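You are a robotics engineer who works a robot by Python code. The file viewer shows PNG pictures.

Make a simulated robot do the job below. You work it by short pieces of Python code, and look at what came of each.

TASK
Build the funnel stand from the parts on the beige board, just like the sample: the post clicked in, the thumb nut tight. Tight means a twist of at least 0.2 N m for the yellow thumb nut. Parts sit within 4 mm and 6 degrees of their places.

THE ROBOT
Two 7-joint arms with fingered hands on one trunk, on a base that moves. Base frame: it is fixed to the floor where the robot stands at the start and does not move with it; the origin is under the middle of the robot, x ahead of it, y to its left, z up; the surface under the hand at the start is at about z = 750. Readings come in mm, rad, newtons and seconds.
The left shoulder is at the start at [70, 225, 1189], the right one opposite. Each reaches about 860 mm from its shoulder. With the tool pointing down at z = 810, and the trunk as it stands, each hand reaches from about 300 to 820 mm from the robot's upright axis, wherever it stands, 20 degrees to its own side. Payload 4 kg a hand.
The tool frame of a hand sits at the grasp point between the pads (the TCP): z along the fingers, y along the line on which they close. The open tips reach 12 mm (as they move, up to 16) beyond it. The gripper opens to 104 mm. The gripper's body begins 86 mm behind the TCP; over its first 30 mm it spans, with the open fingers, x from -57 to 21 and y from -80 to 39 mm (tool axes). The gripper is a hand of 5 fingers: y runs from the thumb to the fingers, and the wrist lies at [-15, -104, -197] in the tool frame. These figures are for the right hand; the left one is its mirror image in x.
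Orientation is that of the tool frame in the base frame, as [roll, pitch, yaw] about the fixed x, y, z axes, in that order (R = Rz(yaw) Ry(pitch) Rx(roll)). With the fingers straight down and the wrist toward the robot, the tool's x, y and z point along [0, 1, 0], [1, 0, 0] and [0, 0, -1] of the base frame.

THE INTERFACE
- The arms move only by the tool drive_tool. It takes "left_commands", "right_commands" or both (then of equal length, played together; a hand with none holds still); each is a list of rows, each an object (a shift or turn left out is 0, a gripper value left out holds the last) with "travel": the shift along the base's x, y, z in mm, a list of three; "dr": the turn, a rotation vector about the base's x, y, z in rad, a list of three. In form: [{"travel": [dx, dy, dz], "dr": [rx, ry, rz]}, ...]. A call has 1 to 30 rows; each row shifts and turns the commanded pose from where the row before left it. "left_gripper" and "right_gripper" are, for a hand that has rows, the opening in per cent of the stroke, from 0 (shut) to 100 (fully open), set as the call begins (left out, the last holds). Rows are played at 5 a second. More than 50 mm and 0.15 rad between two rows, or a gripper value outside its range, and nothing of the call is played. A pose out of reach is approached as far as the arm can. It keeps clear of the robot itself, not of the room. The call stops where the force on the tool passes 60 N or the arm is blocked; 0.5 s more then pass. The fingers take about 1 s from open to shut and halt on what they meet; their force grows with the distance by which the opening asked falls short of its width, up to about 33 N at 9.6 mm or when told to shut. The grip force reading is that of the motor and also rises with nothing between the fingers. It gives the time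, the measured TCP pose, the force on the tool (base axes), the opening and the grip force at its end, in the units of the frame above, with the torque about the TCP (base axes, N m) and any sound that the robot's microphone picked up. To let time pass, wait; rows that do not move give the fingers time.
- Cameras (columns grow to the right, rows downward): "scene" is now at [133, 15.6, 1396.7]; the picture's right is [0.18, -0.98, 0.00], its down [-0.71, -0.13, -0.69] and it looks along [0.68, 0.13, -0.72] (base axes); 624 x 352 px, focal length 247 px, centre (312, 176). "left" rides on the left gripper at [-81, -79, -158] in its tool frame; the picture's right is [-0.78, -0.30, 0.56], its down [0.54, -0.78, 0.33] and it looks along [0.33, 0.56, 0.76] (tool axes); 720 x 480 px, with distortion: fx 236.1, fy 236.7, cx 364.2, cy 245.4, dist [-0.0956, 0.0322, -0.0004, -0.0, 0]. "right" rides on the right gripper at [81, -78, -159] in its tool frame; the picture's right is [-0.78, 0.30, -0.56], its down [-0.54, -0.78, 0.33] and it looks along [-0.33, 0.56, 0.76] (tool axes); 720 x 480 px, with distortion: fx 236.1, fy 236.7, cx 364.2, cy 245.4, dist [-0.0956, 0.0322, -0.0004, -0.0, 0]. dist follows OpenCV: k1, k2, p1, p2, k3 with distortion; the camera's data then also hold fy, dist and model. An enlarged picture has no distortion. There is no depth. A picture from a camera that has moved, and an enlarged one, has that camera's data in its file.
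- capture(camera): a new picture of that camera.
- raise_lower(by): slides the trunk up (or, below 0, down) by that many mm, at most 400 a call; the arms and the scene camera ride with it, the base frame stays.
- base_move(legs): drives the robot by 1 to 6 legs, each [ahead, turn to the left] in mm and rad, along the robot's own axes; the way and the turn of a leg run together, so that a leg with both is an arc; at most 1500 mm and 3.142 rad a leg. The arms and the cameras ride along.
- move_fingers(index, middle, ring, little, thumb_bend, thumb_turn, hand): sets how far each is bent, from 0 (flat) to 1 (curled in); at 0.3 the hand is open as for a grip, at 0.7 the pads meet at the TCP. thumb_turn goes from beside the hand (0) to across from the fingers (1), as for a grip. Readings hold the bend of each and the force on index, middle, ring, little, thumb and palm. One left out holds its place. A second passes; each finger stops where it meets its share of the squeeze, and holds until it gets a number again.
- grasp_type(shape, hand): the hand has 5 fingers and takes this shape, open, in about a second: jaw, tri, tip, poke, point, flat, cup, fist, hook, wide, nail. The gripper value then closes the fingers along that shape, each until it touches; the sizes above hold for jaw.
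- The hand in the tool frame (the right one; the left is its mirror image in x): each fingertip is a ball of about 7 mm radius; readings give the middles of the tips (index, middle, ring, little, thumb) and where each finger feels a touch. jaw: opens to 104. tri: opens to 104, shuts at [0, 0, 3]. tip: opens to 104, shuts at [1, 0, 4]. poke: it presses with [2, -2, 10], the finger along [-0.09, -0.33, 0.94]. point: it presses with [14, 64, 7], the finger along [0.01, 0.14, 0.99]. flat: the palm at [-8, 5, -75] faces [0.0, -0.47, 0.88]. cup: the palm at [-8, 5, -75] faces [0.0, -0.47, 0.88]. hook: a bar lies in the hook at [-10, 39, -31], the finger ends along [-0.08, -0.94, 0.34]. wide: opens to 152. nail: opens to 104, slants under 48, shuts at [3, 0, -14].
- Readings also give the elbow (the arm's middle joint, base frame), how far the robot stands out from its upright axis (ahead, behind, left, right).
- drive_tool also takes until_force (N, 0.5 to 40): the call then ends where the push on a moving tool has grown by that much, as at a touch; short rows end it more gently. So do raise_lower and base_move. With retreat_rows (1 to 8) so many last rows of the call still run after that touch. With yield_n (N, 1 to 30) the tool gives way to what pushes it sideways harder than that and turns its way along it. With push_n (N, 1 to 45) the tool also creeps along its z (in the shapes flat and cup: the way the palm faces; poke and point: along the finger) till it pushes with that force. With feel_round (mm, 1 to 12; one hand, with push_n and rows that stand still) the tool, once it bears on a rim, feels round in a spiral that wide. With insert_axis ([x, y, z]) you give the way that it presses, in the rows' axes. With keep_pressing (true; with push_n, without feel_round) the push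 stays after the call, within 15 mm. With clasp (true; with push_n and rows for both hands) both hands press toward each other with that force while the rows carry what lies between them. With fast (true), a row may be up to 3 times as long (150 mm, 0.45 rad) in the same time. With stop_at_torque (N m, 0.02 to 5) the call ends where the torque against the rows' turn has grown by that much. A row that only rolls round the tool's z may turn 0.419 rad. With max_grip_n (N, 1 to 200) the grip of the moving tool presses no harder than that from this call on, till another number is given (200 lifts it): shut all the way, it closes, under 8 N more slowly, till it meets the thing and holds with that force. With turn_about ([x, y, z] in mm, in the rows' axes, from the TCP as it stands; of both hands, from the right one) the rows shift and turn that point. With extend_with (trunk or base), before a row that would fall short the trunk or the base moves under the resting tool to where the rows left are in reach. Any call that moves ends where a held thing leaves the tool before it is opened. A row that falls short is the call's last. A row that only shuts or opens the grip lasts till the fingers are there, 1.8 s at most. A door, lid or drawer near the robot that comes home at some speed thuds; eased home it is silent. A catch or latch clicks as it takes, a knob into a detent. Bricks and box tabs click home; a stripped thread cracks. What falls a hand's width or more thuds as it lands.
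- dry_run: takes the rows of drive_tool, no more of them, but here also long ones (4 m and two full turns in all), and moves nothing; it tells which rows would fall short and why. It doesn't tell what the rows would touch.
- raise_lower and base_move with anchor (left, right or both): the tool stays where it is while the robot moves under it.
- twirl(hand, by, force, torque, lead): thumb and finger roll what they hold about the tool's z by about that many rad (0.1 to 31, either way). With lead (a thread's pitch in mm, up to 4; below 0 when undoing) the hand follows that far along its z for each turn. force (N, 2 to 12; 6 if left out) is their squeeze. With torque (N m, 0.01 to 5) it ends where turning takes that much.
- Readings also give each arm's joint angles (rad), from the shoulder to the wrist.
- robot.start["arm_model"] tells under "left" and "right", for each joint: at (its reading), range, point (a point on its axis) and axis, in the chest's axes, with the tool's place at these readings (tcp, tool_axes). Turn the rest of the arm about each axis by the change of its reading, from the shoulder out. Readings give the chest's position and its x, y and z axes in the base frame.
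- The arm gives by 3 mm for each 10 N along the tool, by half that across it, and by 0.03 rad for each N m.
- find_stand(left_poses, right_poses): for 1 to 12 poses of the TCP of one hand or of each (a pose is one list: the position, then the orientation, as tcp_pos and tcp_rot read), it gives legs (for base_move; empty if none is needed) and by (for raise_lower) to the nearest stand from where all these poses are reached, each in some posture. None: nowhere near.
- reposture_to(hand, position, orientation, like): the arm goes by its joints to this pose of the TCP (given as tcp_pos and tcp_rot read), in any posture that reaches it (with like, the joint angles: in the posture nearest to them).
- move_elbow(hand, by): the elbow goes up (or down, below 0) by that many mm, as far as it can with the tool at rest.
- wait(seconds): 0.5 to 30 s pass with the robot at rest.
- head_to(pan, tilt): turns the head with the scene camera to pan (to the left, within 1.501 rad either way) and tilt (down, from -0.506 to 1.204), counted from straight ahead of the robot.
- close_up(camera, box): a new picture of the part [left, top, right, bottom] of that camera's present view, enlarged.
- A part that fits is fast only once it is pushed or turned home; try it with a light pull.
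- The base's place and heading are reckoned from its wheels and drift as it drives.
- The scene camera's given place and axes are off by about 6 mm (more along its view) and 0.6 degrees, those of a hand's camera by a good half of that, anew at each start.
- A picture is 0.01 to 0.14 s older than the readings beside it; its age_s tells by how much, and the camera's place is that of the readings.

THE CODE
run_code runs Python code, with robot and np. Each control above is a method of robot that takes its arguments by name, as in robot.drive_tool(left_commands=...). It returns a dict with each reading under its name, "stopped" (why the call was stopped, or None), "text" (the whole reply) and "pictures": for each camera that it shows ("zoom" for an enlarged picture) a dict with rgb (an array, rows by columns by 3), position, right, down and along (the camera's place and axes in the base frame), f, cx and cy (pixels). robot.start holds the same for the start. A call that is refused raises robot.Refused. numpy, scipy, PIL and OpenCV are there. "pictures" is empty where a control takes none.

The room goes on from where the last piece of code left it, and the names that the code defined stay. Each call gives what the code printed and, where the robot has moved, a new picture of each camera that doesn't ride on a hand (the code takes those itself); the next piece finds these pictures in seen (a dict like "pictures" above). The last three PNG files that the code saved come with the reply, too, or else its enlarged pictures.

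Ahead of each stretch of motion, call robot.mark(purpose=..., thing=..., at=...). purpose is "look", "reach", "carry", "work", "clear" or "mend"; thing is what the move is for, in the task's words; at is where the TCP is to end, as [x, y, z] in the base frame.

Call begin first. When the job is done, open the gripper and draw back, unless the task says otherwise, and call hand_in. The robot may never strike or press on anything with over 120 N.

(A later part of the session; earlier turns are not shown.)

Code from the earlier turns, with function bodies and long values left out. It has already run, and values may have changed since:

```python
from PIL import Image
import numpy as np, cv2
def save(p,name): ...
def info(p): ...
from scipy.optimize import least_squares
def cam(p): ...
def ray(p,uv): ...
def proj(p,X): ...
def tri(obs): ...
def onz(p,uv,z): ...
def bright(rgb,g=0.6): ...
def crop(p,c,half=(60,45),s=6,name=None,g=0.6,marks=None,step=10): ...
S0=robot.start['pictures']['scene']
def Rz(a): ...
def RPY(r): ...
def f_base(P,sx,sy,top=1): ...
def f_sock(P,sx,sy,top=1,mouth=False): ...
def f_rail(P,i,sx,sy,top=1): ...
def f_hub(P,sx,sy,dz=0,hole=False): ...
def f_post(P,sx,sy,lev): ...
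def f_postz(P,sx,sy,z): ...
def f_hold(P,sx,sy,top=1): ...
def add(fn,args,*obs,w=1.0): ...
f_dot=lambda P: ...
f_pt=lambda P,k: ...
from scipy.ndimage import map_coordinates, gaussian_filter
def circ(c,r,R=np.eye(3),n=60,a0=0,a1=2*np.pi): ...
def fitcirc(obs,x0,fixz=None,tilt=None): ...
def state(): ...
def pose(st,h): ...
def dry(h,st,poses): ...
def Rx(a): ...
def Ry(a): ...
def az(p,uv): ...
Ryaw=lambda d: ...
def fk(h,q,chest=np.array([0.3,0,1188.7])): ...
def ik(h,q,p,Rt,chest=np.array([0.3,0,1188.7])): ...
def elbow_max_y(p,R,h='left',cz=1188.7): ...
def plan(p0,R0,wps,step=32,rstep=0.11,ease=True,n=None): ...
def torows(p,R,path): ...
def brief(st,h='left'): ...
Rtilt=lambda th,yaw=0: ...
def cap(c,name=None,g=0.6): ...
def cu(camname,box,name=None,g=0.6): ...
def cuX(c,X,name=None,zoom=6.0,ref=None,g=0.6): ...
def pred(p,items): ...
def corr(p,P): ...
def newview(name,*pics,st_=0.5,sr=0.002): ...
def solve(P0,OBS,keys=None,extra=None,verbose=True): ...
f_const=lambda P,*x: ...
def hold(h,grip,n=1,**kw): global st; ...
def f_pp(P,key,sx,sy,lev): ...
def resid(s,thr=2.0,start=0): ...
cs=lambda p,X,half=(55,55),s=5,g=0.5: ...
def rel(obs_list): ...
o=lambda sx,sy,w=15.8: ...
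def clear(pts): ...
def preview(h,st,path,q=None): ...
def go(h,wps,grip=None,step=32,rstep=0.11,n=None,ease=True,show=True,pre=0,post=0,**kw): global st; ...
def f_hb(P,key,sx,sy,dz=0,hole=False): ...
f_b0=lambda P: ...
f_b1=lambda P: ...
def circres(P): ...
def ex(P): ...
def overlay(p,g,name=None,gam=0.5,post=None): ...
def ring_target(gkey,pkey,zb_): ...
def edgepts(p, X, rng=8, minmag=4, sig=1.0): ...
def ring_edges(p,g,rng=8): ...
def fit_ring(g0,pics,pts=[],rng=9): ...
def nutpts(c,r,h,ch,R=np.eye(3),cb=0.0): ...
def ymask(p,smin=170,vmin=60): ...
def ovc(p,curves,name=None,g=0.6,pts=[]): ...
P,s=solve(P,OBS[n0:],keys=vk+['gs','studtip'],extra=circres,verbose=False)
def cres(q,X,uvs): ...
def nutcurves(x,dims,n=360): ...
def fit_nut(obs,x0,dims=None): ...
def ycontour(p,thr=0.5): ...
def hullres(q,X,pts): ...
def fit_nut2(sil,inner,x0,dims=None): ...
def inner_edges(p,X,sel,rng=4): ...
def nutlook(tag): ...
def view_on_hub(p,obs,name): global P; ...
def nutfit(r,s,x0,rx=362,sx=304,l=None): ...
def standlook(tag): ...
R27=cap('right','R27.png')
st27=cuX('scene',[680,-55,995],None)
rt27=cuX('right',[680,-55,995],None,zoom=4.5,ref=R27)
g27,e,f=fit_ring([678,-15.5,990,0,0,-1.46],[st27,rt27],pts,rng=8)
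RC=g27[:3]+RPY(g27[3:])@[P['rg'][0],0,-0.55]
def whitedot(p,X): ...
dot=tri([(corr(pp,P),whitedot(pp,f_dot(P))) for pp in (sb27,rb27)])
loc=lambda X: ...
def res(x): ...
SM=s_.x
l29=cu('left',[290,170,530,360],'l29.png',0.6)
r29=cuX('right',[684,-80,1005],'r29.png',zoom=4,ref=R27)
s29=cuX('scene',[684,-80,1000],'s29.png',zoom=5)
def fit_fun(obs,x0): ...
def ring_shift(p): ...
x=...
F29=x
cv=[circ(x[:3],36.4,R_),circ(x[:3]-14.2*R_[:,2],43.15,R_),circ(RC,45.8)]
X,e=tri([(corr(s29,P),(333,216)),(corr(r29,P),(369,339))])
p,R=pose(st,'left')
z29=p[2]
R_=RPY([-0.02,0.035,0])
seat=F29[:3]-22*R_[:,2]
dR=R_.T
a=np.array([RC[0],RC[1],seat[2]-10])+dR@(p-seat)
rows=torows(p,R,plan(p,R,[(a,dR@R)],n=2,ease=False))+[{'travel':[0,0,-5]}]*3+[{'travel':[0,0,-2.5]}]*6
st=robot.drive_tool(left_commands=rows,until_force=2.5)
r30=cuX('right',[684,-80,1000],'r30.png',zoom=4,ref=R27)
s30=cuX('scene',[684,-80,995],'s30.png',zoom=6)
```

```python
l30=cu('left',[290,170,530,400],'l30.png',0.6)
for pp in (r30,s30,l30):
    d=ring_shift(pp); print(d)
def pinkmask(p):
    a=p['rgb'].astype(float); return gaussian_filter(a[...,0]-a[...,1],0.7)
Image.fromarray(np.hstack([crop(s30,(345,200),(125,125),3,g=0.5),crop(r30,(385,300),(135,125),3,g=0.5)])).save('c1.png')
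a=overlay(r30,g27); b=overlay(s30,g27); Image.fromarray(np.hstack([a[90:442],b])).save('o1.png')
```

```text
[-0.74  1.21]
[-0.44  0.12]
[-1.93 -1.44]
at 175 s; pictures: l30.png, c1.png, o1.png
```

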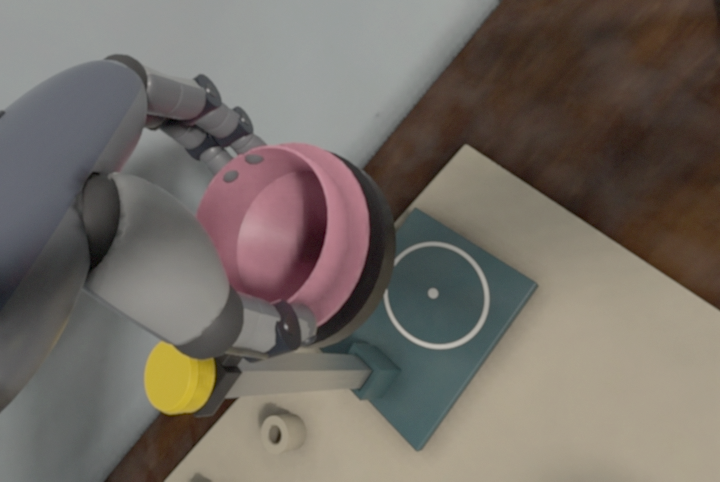

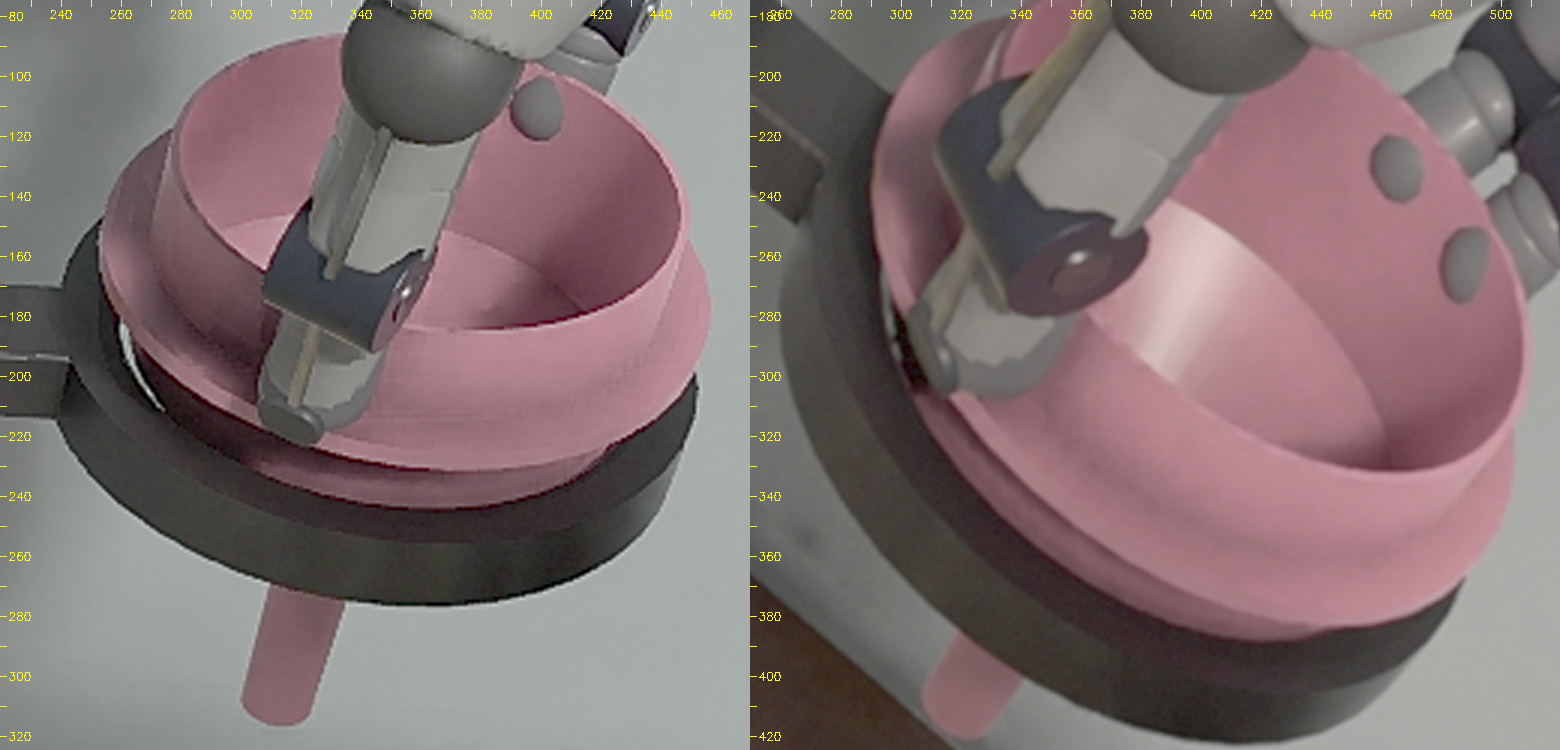

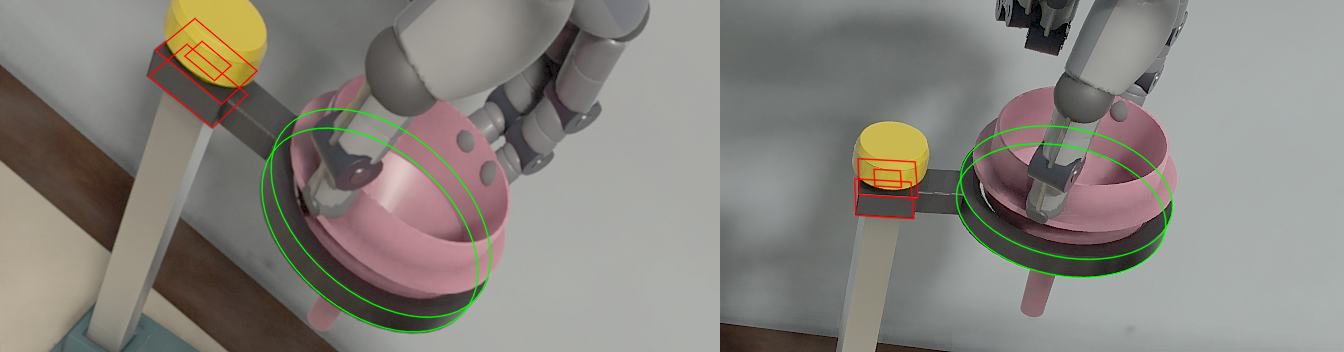

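```python
for pp in (r30,s30):
    d=ring_shift(pp); pp['cx']+=d[0]; pp['cy']+=d[1]
obs=[(s30,[[(277,125),(310,88),(449,145),(380,185.5),(420,109)],[(253,150),(457,180),(262,128)]],(312,309)),(r30,[[(510,290),(468,333.5),(470,207),(400,314)],[(290,235),(504,335),(312,190)]],(320,409))]
def res(x):
    R_=RPY([x[3],x[4],0]); c=np.array(x[:3]); u=R_[:,2]; cv=[circ(c,x[6],R_,360),circ(c-x[7]*u,x[8],R_,360)]; out=[]
    for p,lists,tip in obs:
        q=corr(p,P)
        for X,uvs in zip(cv,lists): out+=cres(q,X,uvs)
        out+=list(0.7*(proj(q,c-x[5]*u)[0]-tip))
    return np.r_[out,(x[6]-36.4)*2,(x[7]-14.5)*0.5,(x[8]-43.1)*2]
s_=least_squares(res,[686.3,-94.6,1017,0,0,98,36.4,14.2,43.1],loss='soft_l1',x_scale='jac'); x=s_.x; print(np.round(x,3).tolist(),np.round(s_.fun,1)); F30=x
u=RPY([x[3],x[4],0])[:,2]; print('at ring level',x[:3]-(x[2]-RC[2])*u-RC)
# ring's own inner edge
print('ring inner',fitcirc([(st27,[(316,183),(486,201),(385,135),(415,237)]),(rt27,[(362,290),(553,400),(410,246),(500,439)])],[686.3,-94.6,988.5,37],fixz=RC[2]))
```

```text
[685.208, -94.899, 1019.733, -0.009, -0.028, 104.601, 35.748, 16.438, 43.314] [ 0.2 -0.4  0.1  1.2  4.7  0.6 -0.2 -0.4 -0.2 -0.4 -0.1  0.4 -0.4 -0.8 -0.8 -0.5  0.8  0.2  0.6 -1.3  1.   0.4]
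at ring level [-0.22 -0.55  0.01]
ring inner (array([687.8 , -94.06, 988.5 ,  37.54]), np.float64(2.47))
at 175 s; pictures: none, as the robot has not moved
```

```python
z30=st['left_tcp_pos'][2]
rows=[{'travel':[0.2,0.7,-1.0],'dr':[0.005,0.015,0]}]+[{'travel':[0,0,-2.5]}]*7
st=robot.drive_tool(left_commands=rows,until_force=4); brief(st); print('went',z30-st['left_tcp_pos'][2])
r31=cuX('right',[684,-80,1000],'r31.png',zoom=4,ref=R27); s31=cuX('scene',[684,-80,995],'s31.png',zoom=6)
```

```text
t 177.1 stopped stopped in row 8 (left hand): the force on the tool changed by as much as was asked; the commanded pose now lies on the row's line, as far along as the tool got
  tcp_pos [686.0, -95.5, 1003.8]
  tcp_rot [3.129, -0.035, 1.217]
  force [0.1, -0.2, 1.2]
  ft_torque [-0.02, -0.01, -0.04]
  gripper_width 63.2
  gripper_force 14.1
  finger forces [7.6, 7.4, 0.0, 0.0, 13.7, 0.0]
  fingertips [[-9.1, 38.3, 3.7], [8.0, 38.3, 3.7], [24.4, -5.4, -65.3], [36.4, -6.0, -71.3], [0.0, -41.9, 3.1]]
  joint angles [1.611, -0.03, -1.609, 0.948, 1.176, -1.061, 0.731]
  elbow [397.4, 197.9, 1202.6]
  out [757.0, 270.0, 308.0, 559.0] chest [0.4, 0.4, 1189.0] base [-0.1, 1.5, -0.003]
  >> left joints allow a turn about the tool's z of: [0.873, -0.698]
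  >> stopped in row 8 (left hand): the force on the tool changed by as much as was asked; the commanded pose now lies on the row's line, as far along as the tool got
went 10.700000000000045
at 177 s; pictures: scene, r31.png, s31.png
```

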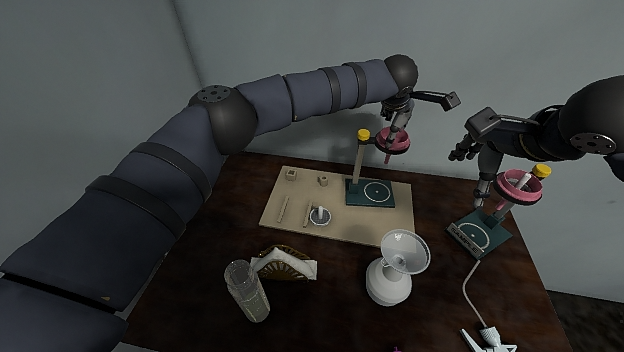

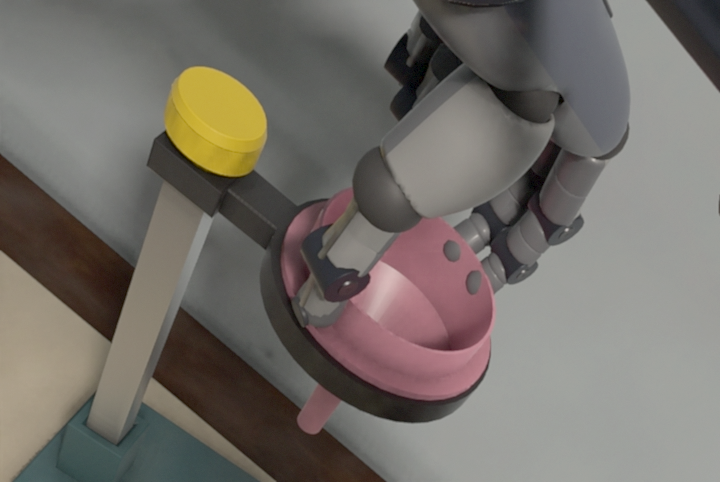

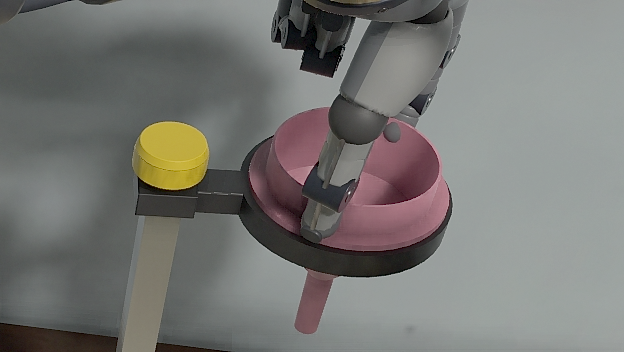

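```python
p,R=pose(st,'left'); back=p+[-2,0,38]
robot.mark(purpose='clear',thing='funnel',at=back.tolist())
go('left',[(back,R)],grip=90,pre=1,n=2,ease=False,show=False); print(st['stopped'],st['left_tcp_pos'],st['left_force'])
r32=cuX('right',[684,-80,1000],None,zoom=4,ref=R27); s32=cuX('scene',[684,-80,995],None,zoom=6)
SV=P['sv'].copy(); print(SV)
Rs=Ryaw(-5); Gs=np.array([SV[0],SV[1],SV[2]-12+3.5])+1.0*Rs[:,1]
p,R=pose(st,'left')
wps=[([628,-45,1052],Ryaw(-16)),([575,35,980],Ryaw(-9)),(Gs+[0,0,45],Rs)]
pl=plan(p,R,wps,step=34); q=preview('left',st,pl+plan(Gs+[0,0,45],Rs,[(Gs,Rs)]))
```

```text
None [684.6, -93.6, 1040.5] [0.0, -0.5, -0.7]
[559.45  73.7  815.36]
[ 675.  -86. 1045.] elb [ 399.  211. 1222.] wr [ 578.  -42. 1242.] q [ 1.67  0.02 -1.57  1.03  1.2  -1.14  0.75] clr [179, 263] err 0.0
[ 655.  -71. 1050.] elb [ 398.  239. 1227.] wr [ 559.  -26. 1247.] q [ 1.69  0.1  -1.57  1.19  1.19 -1.18  0.85] clr [183, 270] err 0.0
[ 632.  -50. 1052.] elb [ 395.  270. 1231.] wr [ 536.   -6. 1249.] q [ 1.7   0.2  -1.57  1.35  1.17 -1.22  0.95] clr [186, 273] err 0.0
[ 614.  -28. 1047.] elb [ 390.  297. 1231.] wr [ 517.   13. 1244.] q [ 1.7   0.28 -1.58  1.49  1.15 -1.25  1.04] clr [189, 269] err 0.0
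[ 597.   -3. 1029.] elb [ 384.  323. 1224.] wr [ 498.   34. 1226.] q [ 1.68  0.36 -1.61  1.62  1.1  -1.26  1.13] clr [189, 254] err 0.0
[ 583.   19. 1004.] elb [ 378.  345. 1213.] wr [ 483.   53. 1201.] q [ 1.65  0.43 -1.64  1.72  1.04 -1.26  1.21] clr [187, 235] err 0.0
[575.  36. 979.] elb [ 372.  359. 1201.] wr [ 474.   67. 1176.] q [ 1.62  0.48 -1.67  1.78  0.98 -1.25  1.27] clr [184, 217] err 0.0
[569.  48. 953.] elb [ 368.  369. 1188.] wr [ 468.   77. 1150.] q [ 1.58  0.51 -1.7   1.81  0.92 -1.24  1.32] clr [177, 200] err 0.0
[565.  59. 923.] elb [ 364.  376. 1173.] wr [ 463.   86. 1121.] q [ 1.53  0.53 -1.73  1.83  0.85 -1.21  1.36] clr [155, 182] err 0.0
[562.  68. 891.] elb [ 361.  380. 1157.] wr [ 459.   93. 1088.] q [ 1.47  0.55 -1.76  1.83  0.77 -1.18  1.41] clr [130, 164] err 0.0
[561.  72. 865.] elb [ 359.  380. 1143.] wr [ 458.   97. 1062.] q [ 1.43  0.55 -1.79  1.81  0.71 -1.15  1.43] clr [111, 150] err 0.0
[560.  74. 852.] elb [ 358.  379. 1136.] wr [ 458.   98. 1049.] q [ 1.4   0.54 -1.8   1.79  0.69 -1.14  1.45] clr [103, 144] err 0.0
[560.  74. 829.] elb [ 358.  375. 1124.] wr [ 458.   98. 1027.] q [ 1.36  0.53 -1.82  1.76  0.64 -1.11  1.46] clr [88, 134] err 0.0
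[560.  74. 807.] elb [ 357.  371. 1112.] wr [ 458.   98. 1004.] q [ 1.32  0.52 -1.83  1.72  0.6  -1.08  1.48] clr [74, 126] err 0.0
at 179 s; pictures: scene, 276_zoom.png, 278_zoom.png
```

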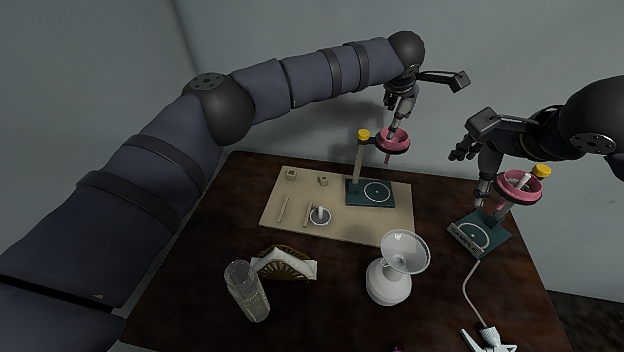

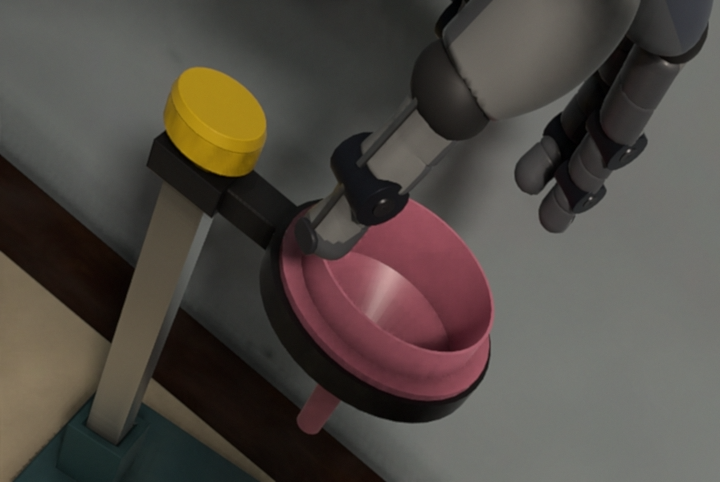

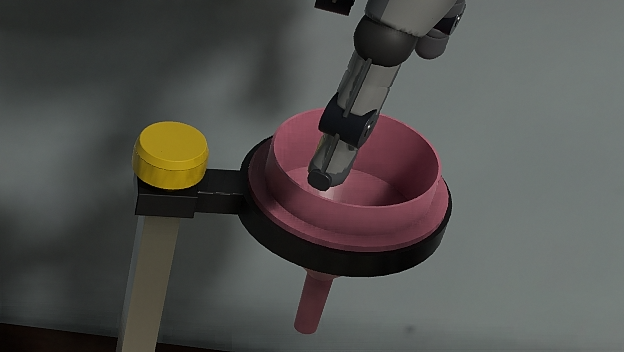

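```python
robot.mark(purpose='reach',thing='sieve',at=Gs.tolist())
go('left',wps,grip=40,step=34)
l33=cu('left',[310,220,490,380],None); r33=cuX('right',[559,74,815],None,zoom=5,ref=R27); s33=cuX('scene',[559,74,815],None,zoom=6)
p,R=pose(st,'left'); FT=p+np.array(st['left_fingertips'])@R.T
cur=[circ(SV,6.0),circ([SV[0],SV[1],771.5],31.3)]
a=ovc(l33,cur,pts=[FT[0],FT[1],FT[4]]); b=ovc(r33,cur,pts=[FT[0],FT[1],FT[4]]); c=ovc(s33,cur,pts=[FT[0],FT[1],FT[4]])
Image.fromarray(np.hstack([a,b])).save('o1.png'); Image.fromarray(c).save('o2.png')
rF2=cuX('right',[684,-80,1000],None,zoom=4,ref=R27); sF2=cuX('scene',[684,-80,995],None,zoom=6)
Image.fromarray(np.hstack([bright(rF2['rgb'])[90:442],bright(sF2['rgb'])])).save('o3.png')
```

```text
t 181.8 stopped None
  tcp_pos [561.9, 73.3, 851.3]
  tcp_rot [-3.138, 0.005, 1.483]
  force [-0.2, -0.1, 0.1]
  ft_torque [0.02, -0.04, 0.0]
  gripper_width 41.1
  gripper_force 0.0
  finger forces [0.0, 0.0, 0.0, 0.1, 0.0, 0.1]
  fingertips [[-8.1, 29.0, 3.8], [8.3, 28.2, 4.0], [25.6, -7.1, -56.4], [36.1, -7.8, -62.2], [0.2, -28.3, 3.4]]
  joint angles [1.407, 0.543, -1.798, 1.794, 0.689, -1.136, 1.449]
  elbow [356.6, 378.5, 1134.9]
  out [625.0, 270.0, 447.0, 559.0] chest [0.3, 0.6, 1188.2] base [-0.1, 1.5, -0.003]
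  >> left joints allow a turn about the tool's z of: [0.698, -2.269]
at 182 s; pictures: scene, o1.png, o2.png, o3.png
```

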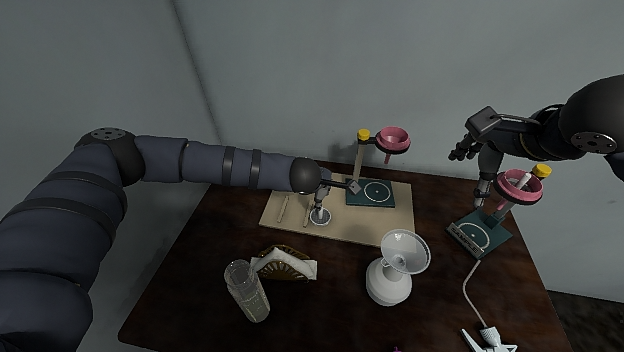

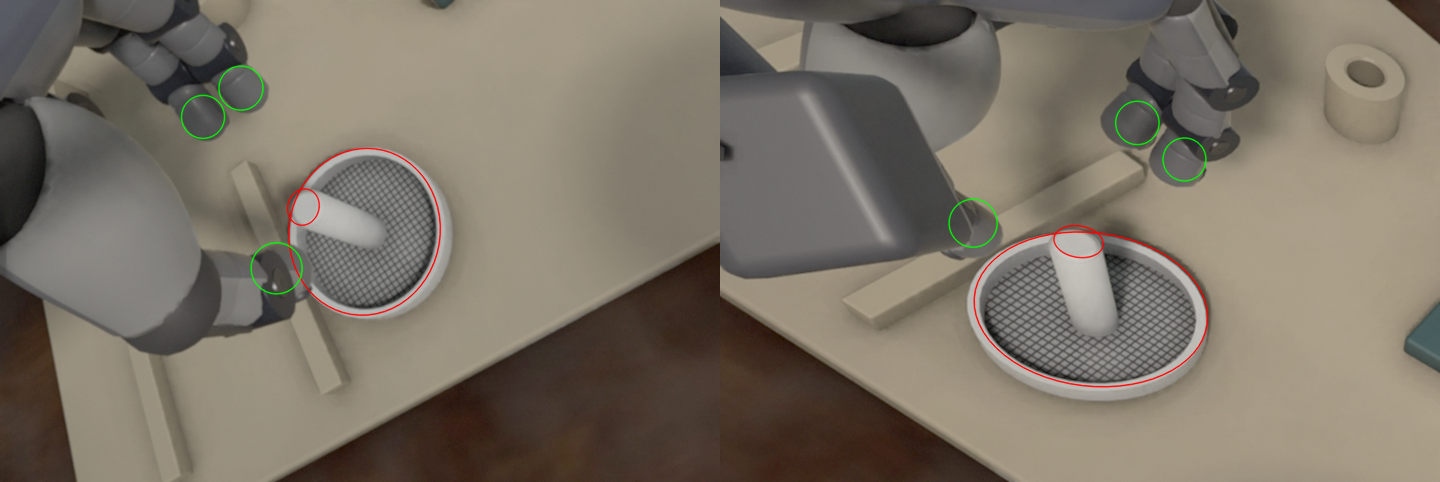

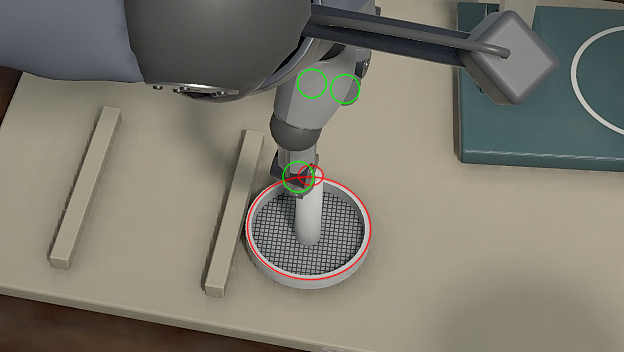

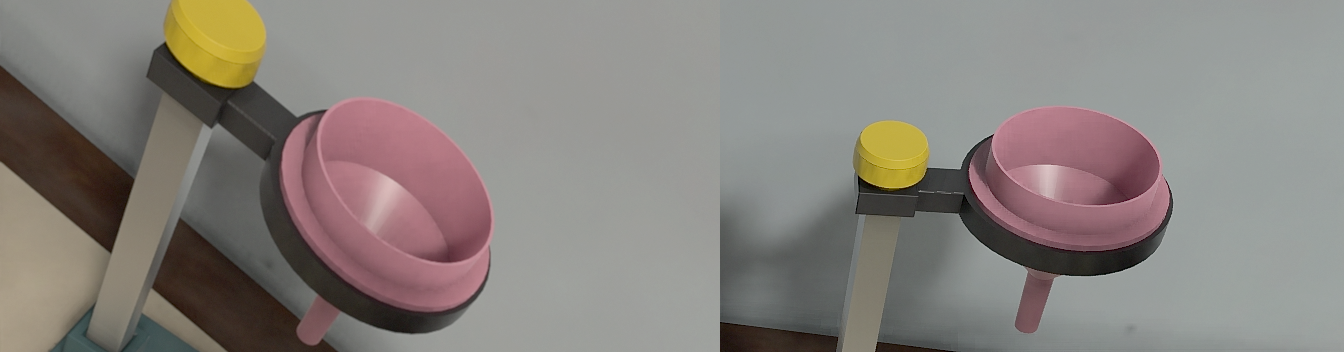

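```python
p,R=pose(st,'left')
go('left',[(np.array([p[0]-0.6,73.7,806.8]),Rs)],step=16,show=False); print(st['left_tcp_pos'],st['left_force'],st['stopped'])
hold('left',0,n=4,max_grip_n=10); print(st.get('left_touch'))
l34=cu('left',[310,220,490,380],'l34.png'); s34=cuX('scene',[559,74,800],'s34.png',zoom=6)
```

```text
[558.6, 73.5, 808.9] [0.2, 0.2, -0.1] None
t 185.6 stopped None
  tcp_pos [558.5, 73.5, 809.0]
  tcp_rot [-3.14, 0.005, 1.483]
  force [0.0, -0.1, 0.0]
  ft_torque [0.02, 0.02, -0.03]
  gripper_width 5.5
  gripper_force 8.3
  finger forces [3.2, 4.1, 0.0, 0.1, 6.7, 0.0]
  fingertips [[-9.2, 8.6, 4.2], [9.0, 7.1, 3.8], [25.1, -7.7, -60.6], [35.7, -7.1, -66.4], [-0.7, -11.5, 2.7]]
  joint angles [1.33, 0.517, -1.834, 1.728, 0.6, -1.079, 1.487]
  elbow [356.4, 372.7, 1111.7]
  out [610.0, 270.0, 442.0, 559.0] chest [0.2, 0.7, 1188.6] base [-0.1, 1.5, -0.003]
  >> left joints allow a turn about the tool's z of: [0.698, -2.443]
[[-4.6, 3.1, 4.2], [5.2, 4.4, 3.5], None, None, [0.0, -6.4, 3.2]]
at 186 s; pictures: scene, l34.png, s34.png
```

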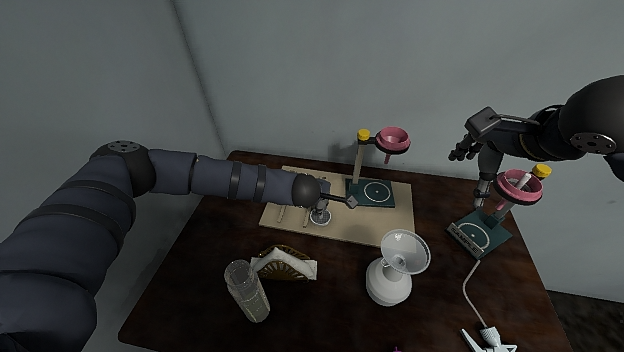

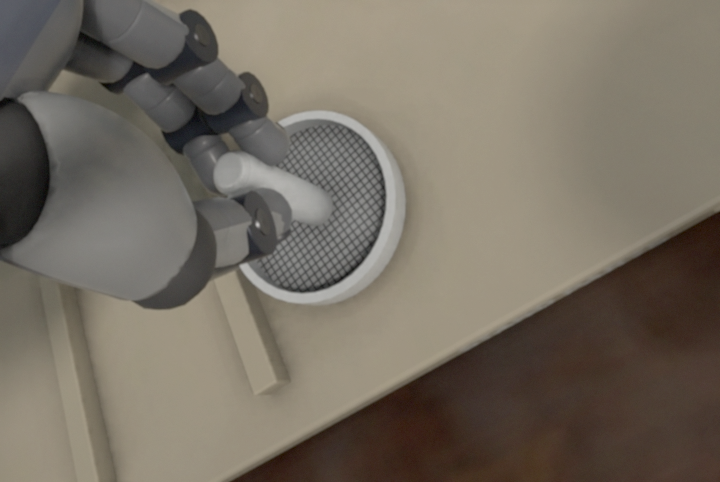

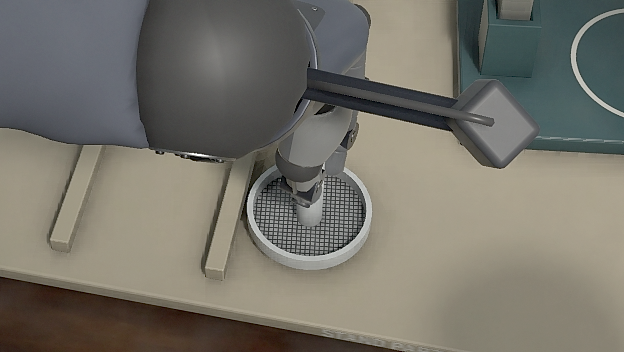

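```python
FC,e=fitcirc([(sF2,[(271,140),(345,107),(442,165),(380,207)]),(rF2,[(362,187),(316,235),(494,310),(445,353)])],[686,-94.6,1008,36]); print(FC,e)
p,R=pose(st,'left'); Rf=Ryaw(-18)
sv_tool=np.array([0,-0.8,0])
tgt=np.array([FC[0],FC[1],FC[2]+48+9])-Rf@sv_tool
robot.mark(purpose='carry',thing='sieve',at=(tgt-[0,0,46]).tolist())
wps=[(p+[0,0,45],R),([566,62,965],Ryaw(-7)),([595,5,1065],Ryaw(-11)),([652,-68,1092],Ryaw(-16)),(tgt,Rf)]
go('left',wps,step=32); print(st.get('left_touch'))
l35=cu('left',[310,210,520,380],'l35.png'); r35=cuX('right',[686,-90,1015],'r35.png',zoom=4.5,ref=R27); s35=cuX('scene',[686,-90,1012],'s35.png',zoom=6)
```

```text
[ 686.34  -94.91 1006.69   36.07] 0.79
t 189.4 stopped None
  tcp_pos [685.8, -95.8, 1062.1]
  tcp_rot [3.136, -0.006, 1.265]
  force [0.2, -0.3, 0.6]
  ft_torque [0.05, 0.0, 0.02]
  gripper_width 3.8
  gripper_force 10.3
  finger forces [3.9, 5.7, 0.0, 0.0, 8.4, 0.1]
  fingertips [[-9.2, 8.6, 4.2], [9.0, 7.1, 3.8], [24.9, -4.1, -65.1], [37.6, -5.1, -69.8], [-0.6, -10.8, 2.8]]
  joint angles [1.677, -0.045, -1.529, 0.909, 1.213, -1.159, 0.723]
  elbow [398.8, 190.9, 1229.6]
  out [738.0, 270.0, 308.0, 560.0] chest [-0.6, 0.1, 1192.5] base [-0.1, 1.5, -0.003]
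  >> left joints allow a turn about the tool's z of: [0.873, -0.698]
[[-5.3, 3.9, 3.6], [5.1, 4.3, 3.7], None, None, [1.0, -5.9, 3.5]]
at 189 s; pictures: scene, l35.png, r35.png, s35.png
```

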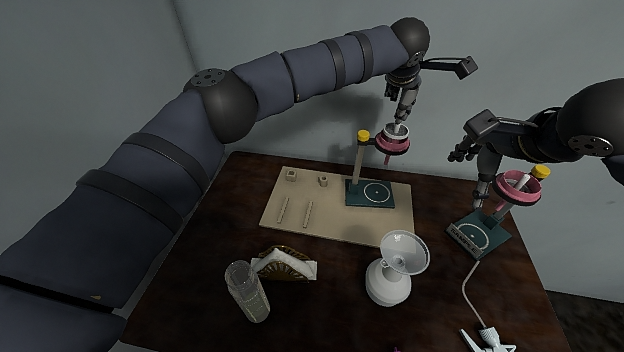

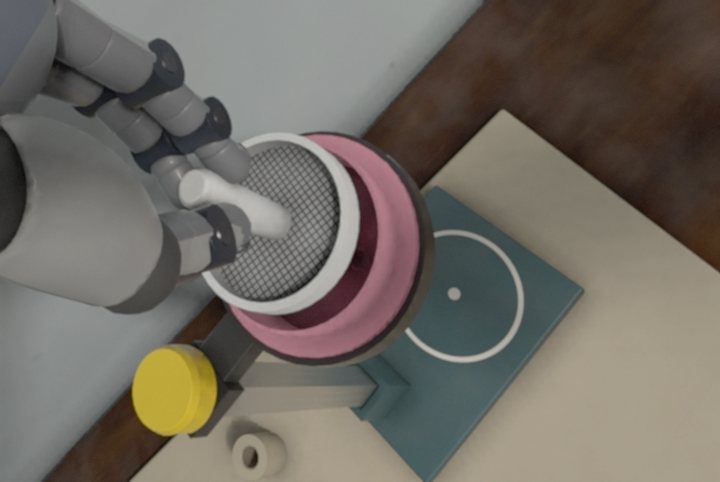

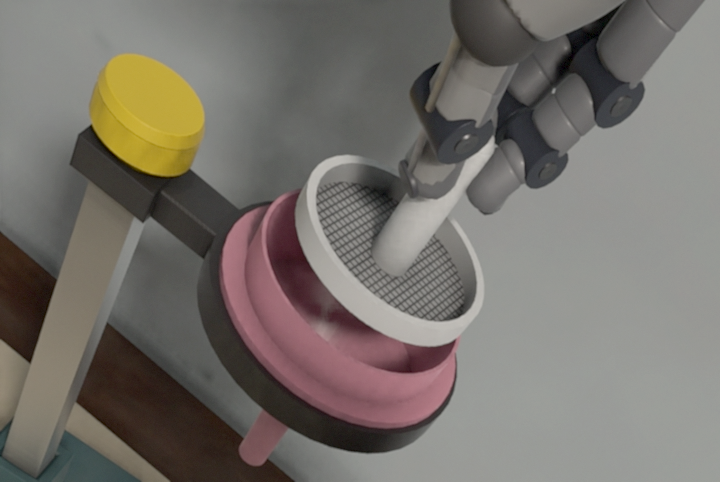

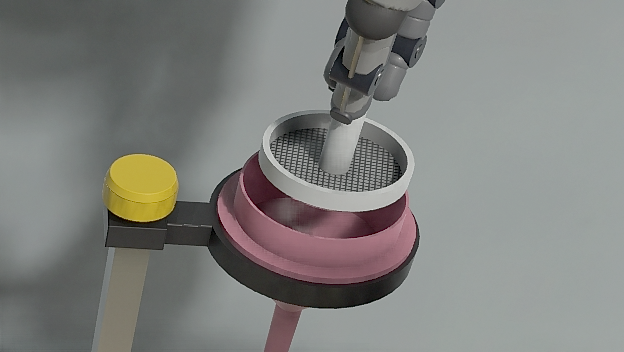

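```python
for pp in (r35,s35,l35):
    d=ring_shift(pp); print(d); pp['cx']+=d[0]; pp['cy']+=d[1]
def fit_sv(obs,x0):
    def res(x):
        R_=RPY([x[3],x[4],0]); c=np.array(x[:3]); u=R_[:,2]; cv=[circ(c,x[5],R_,360),circ(c-x[6]*u,x[5],R_,360)]; out=[]
        for p,lists in obs:
            q=corr(p,P)
            for X,uvs in zip(cv,lists): out+=cres(q,X,uvs)
        return np.r_[out,(x[5]-31.6),(x[6]-9)*0.3]
    s=least_squares(res,x0,loss='soft_l1',x_scale='jac'); return s.x,np.round(s.fun,1)
x,e=fit_sv([(s35,[[(262,142),(315,110),(414,167),(355,194)],[(350,211),(259,158)]]),(r35,[[(340,155),(307,195),(485,290),(440,332)],[(430,347),(295,220)]]),(l35,[[(275,133),(345,205),(270,311)],[(360,215)]])],[686,-95,1024,0,0,31.5,9])
print(np.round(x,3).tolist(),e); S35=x
R_=RPY([x[3],x[4],0]); cv=[circ(x[:3],x[5],R_),circ(x[:3]-x[6]*R_[:,2],x[5],R_),circ(FC[:3],FC[3])]
Image.fromarray(np.hstack([ovc(l35,cv),ovc(r35,cv)])).save('o1.png'); ovc(s35,cv,'o2.png');
```

```text
[-0.09  1.33]
[-0.13 -0.08]
[-1.02  0.55]
[687.814, -96.733, 1026.022, 0.016, 0.034, 32.025, 8.555] [ 0.1  0.6  0.4  0.3  0.1  1.4 -0.5 -0.5 -0.9 -2.8 -0.1 -0.2  0.2  4.4  0.1 -0.1  0.4 -0.1]
at 189 s; pictures: o1.png, o2.png
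```

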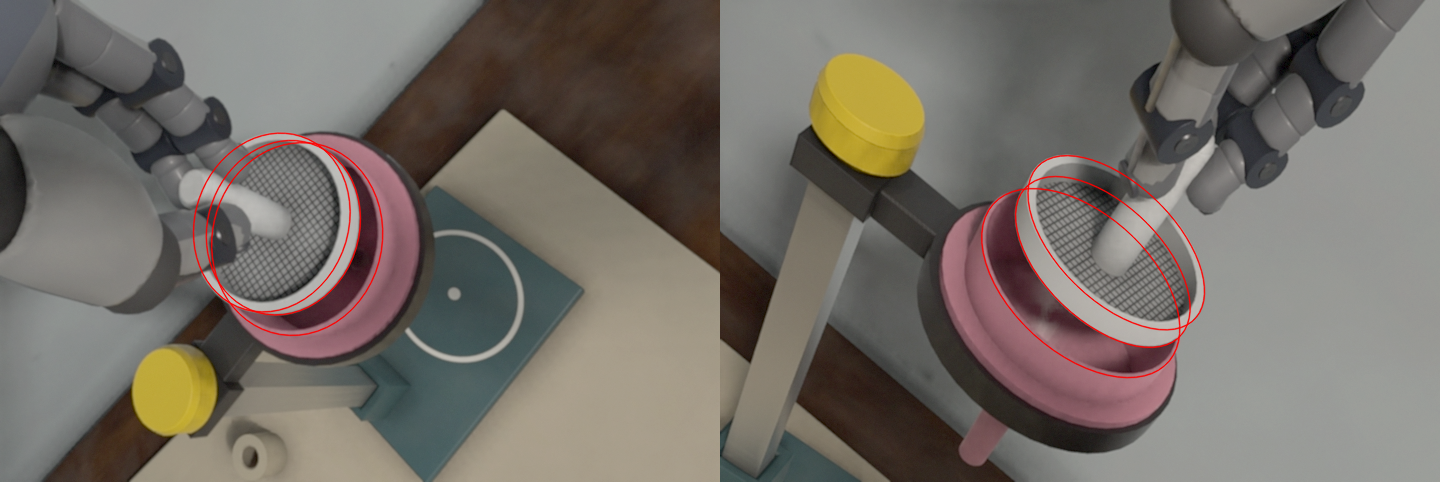

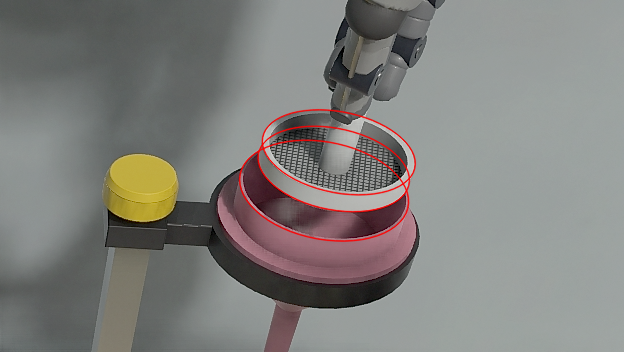

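```python
p,R=pose(st,'left'); z35=p[2]
R_=RPY([0.016,0.03,0]); c=S35[:3]-4*R_[:,2]; dR=R_.T
a=np.array([FC[0],FC[1],c[2]-6])+dR@(p-c); print(p,a)
rows=torows(p,R,plan(p,R,[(a,dR@R)],n=2,ease=False))+[{'travel':[0,0,-5]}]*6+[{'travel':[0,0,-2.5]}]*7
st=robot.drive_tool(left_commands=rows,until_force=3); brief(st); print('went',z35-st['left_tcp_pos'][2])
l36=cu('left',[310,210,520,380],'l36.png'); r36=cuX('right',[686,-90,1005],'r36.png',zoom=4.5,ref=R27); s36=cuX('scene',[686,-90,1005],'s36.png',zoom=6)
```

```text
[ 685.8  -95.8 1062.1] [ 683.25  -93.4  1056.01]
t 192.8 stopped stopped in row 15 (left hand): the force on the tool changed by as much as was asked; the commanded pose now lies on the row's line, as far along as the tool got
  tcp_pos [684.4, -93.6, 1015.0]
  tcp_rot [3.111, -0.001, 1.267]
  force [-0.7, 0.6, -0.2]
  ft_torque [0.03, 0.0, 0.0]
  gripper_width 4.4
  gripper_force 10.1
  finger forces [5.0, 6.6, 0.0, 0.0, 9.7, 0.1]
  fingertips [[-8.8, 7.1, 3.1], [9.2, 7.1, 3.4], [24.9, -4.1, -65.1], [37.6, -5.1, -69.8], [-0.6, -10.8, 2.8]]
  joint angles [1.621, -0.003, -1.593, 0.997, 1.152, -1.075, 0.813]
  elbow [400.0, 203.0, 1209.0]
  out [735.0, 270.0, 308.0, 559.0] chest [1.0, -0.5, 1189.3] base [-0.1, 1.5, -0.003]
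  >> left joints allow a turn about the tool's z of: [1.047, -0.873]
  >> stopped in row 15 (left hand): the force on the tool changed by as much as was asked; the commanded pose now lies on the row's line, as far along as the tool got
went 47.09999999999991
at 193 s; pictures: scene, l36.png, r36.png, s36.png
```

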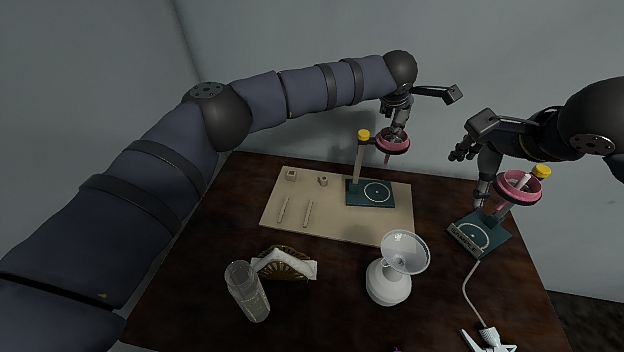

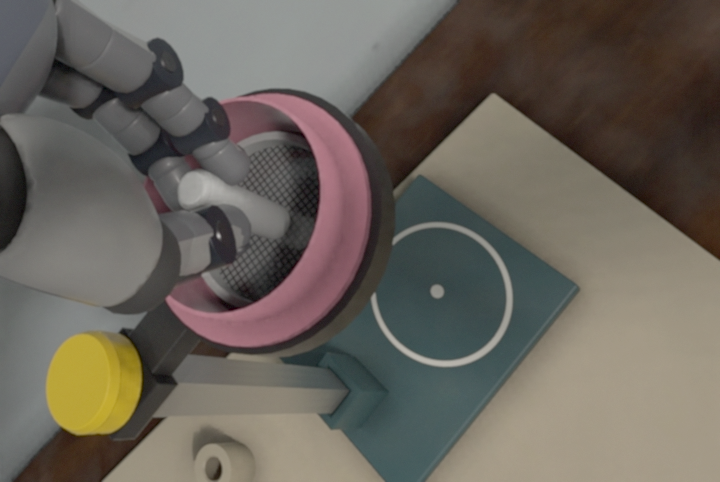

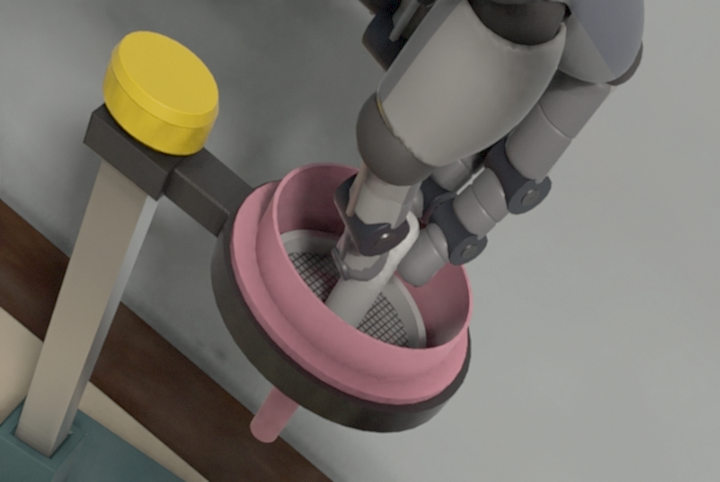

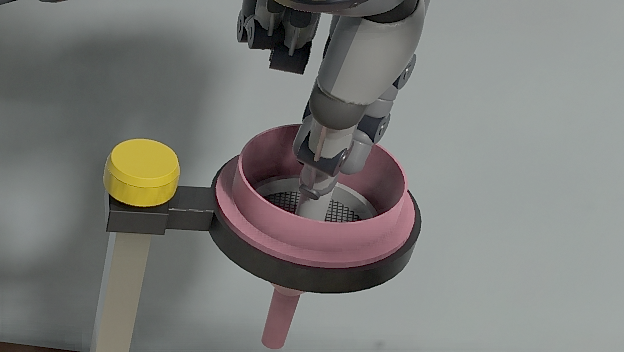

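```python
p,R=pose(st,'left'); end=np.array([560,40,1090.])
robot.mark(purpose='clear',thing='sieve',at=end.tolist())
go('left',[(p+[0,0,42],R)],grip=27,pre=1,n=3,ease=False,show=False); print(st['stopped'],st['left_tcp_pos'],st['left_force'])
go('left',[([640,-55,1085],Ryaw(-14)),(end,Ryaw(-5))],grip=100,step=34)
rE=cuX('right',[684,-75,1000],None,zoom=4,ref=R27); sE=cuX('scene',[684,-75,995],None,zoom=6); sEs=cuX('scene',[605,-395,985],None)
LE=cap('left'); lE=cuX('left',[684,-75,1000],None,zoom=3,ref=LE)
Image.fromarray(np.hstack([bright(sE['rgb']),bright(sEs['rgb'])])).save('e1.png'); Image.fromarray(np.hstack([bright(rE['rgb']),bright(lE['rgb'])])).save('e2.png')
```

```text
None [684.7, -93.4, 1058.7] [-0.3, 0.2, -0.5]
t 197.1 stopped None
  tcp_pos [560.7, 41.1, 1088.9]
  tcp_rot [3.132, 0.001, 1.476]
  force [0.6, 0.2, 0.1]
  ft_torque [-0.02, 0.01, 0.02]
  gripper_width 98.9
  gripper_force 0.0
  finger forces [0.1, 0.0, 0.0, 0.0, 0.0, 0.1]
  fingertips [[-9.4, 59.1, 2.2], [7.7, 58.6, 3.9], [25.6, -6.6, -55.3], [36.2, -7.7, -62.4], [0.1, -60.6, 0.7]]
  joint angles [1.798, 0.487, -1.55, 1.808, 1.175, -1.429, 1.26]
  elbow [360.6, 360.5, 1255.2]
  out [637.0, 270.0, 421.0, 559.0] chest [-0.1, 0.1, 1189.0] base [-0.1, 1.5, -0.003]
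  >> left joints allow a turn about the tool's z of: [2.618, -2.269]
at 197 s; pictures: scene, e1.png, e2.png
```

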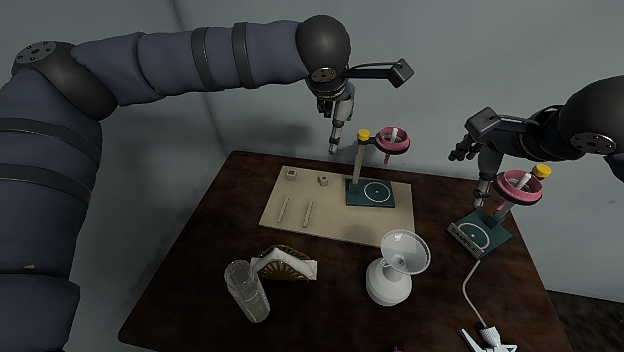

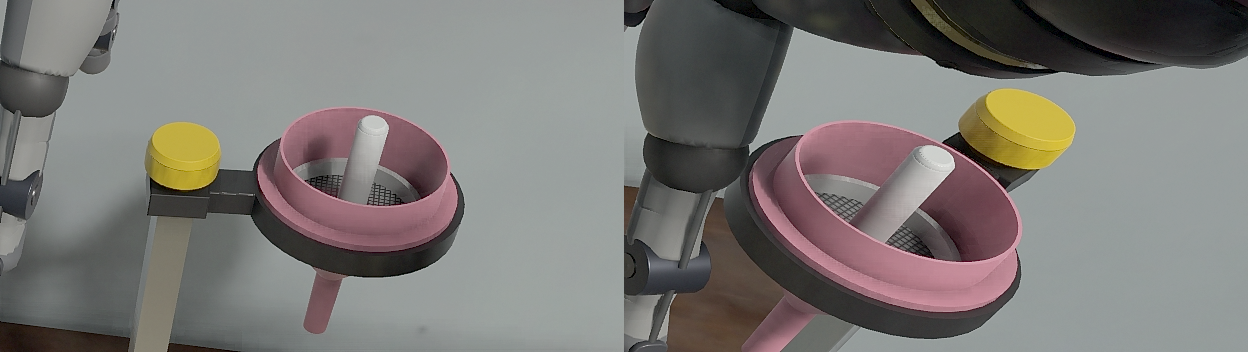

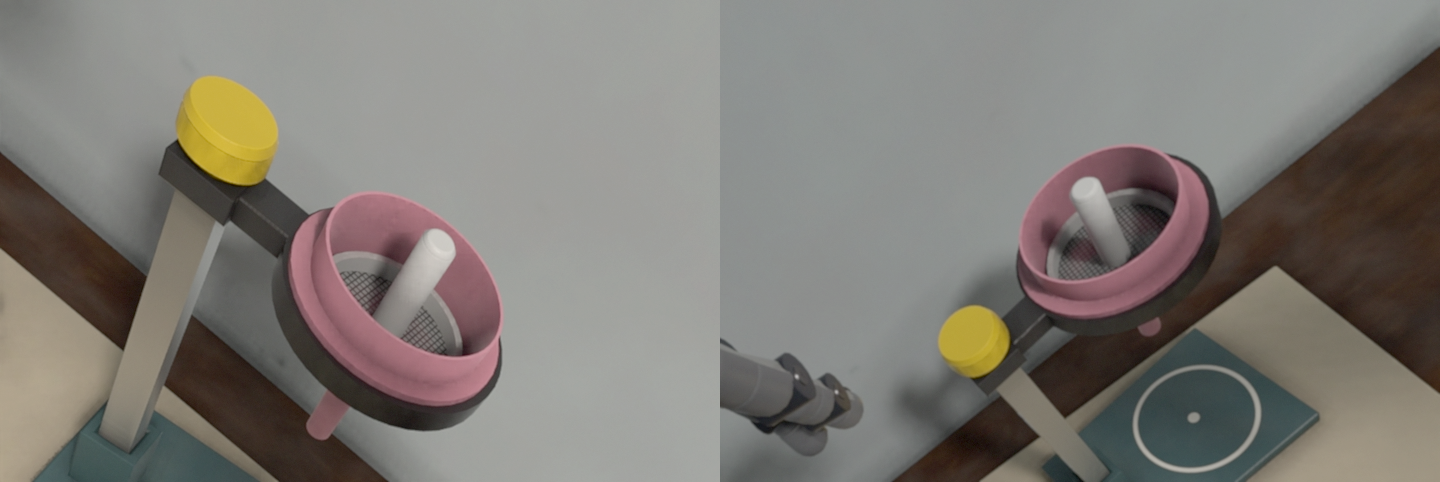

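```python
for pp in (rE,sE,lE):
    d=ring_shift(pp); print(d); pp['cx']+=d[0]; pp['cy']+=d[1]
top=tri([(corr(sE,P),(374,125)),(corr(rE,P),(438,242)),(corr(lE,P),(366,189))]); print('sieve top',top)
tip=tri([(corr(sE,P),(315,326)),(corr(rE,P),(319,429)),(corr(lE,P),(430,326))]); print('stem tip',tip)
print('rim',fitcirc([(sE,[(279,142),(352,107),(451,165),(388,207)]),(rE,[(372,192),(325,240),(503,312),(455,358)]),(lE,[(420,145),(299,238),(461,192),(350,290)])],[686,-94.6,1007,36]))
print('ring centre',RC,'dot',dot[0],'sample: rim',772+SM[5],'sieve top',772+SM[6],'nut',772+SM[4])
SE=cap('scene'); Image.fromarray(np.vstack([bright(S0['rgb'],.55),bright(SE['rgb'],.55)])).resize((1092,1232)).save('cmp.png')
```

```text
[-0.51  1.52]
[-0.08  0.11]
[ 0.36 -0.5 ]
sieve top (array([ 682.46,  -93.32, 1026.  ]), array([0.25, 0.14, 0.2 ]))
stem tip (array([686.9 , -93.99, 904.69]), array([0.13, 0.12, 0.13]))
rim (array([ 685.61,  -93.14, 1007.54,   36.17]), np.float64(1.84))
ring centre [686.29 -94.64 988.56] dot [687.87 -94.17 772.6 ] sample: rim 1008.7629931601413 sieve top 1026.1513879158979 nut 1011.8854935444472
at 197 s; pictures: cmp.png
```

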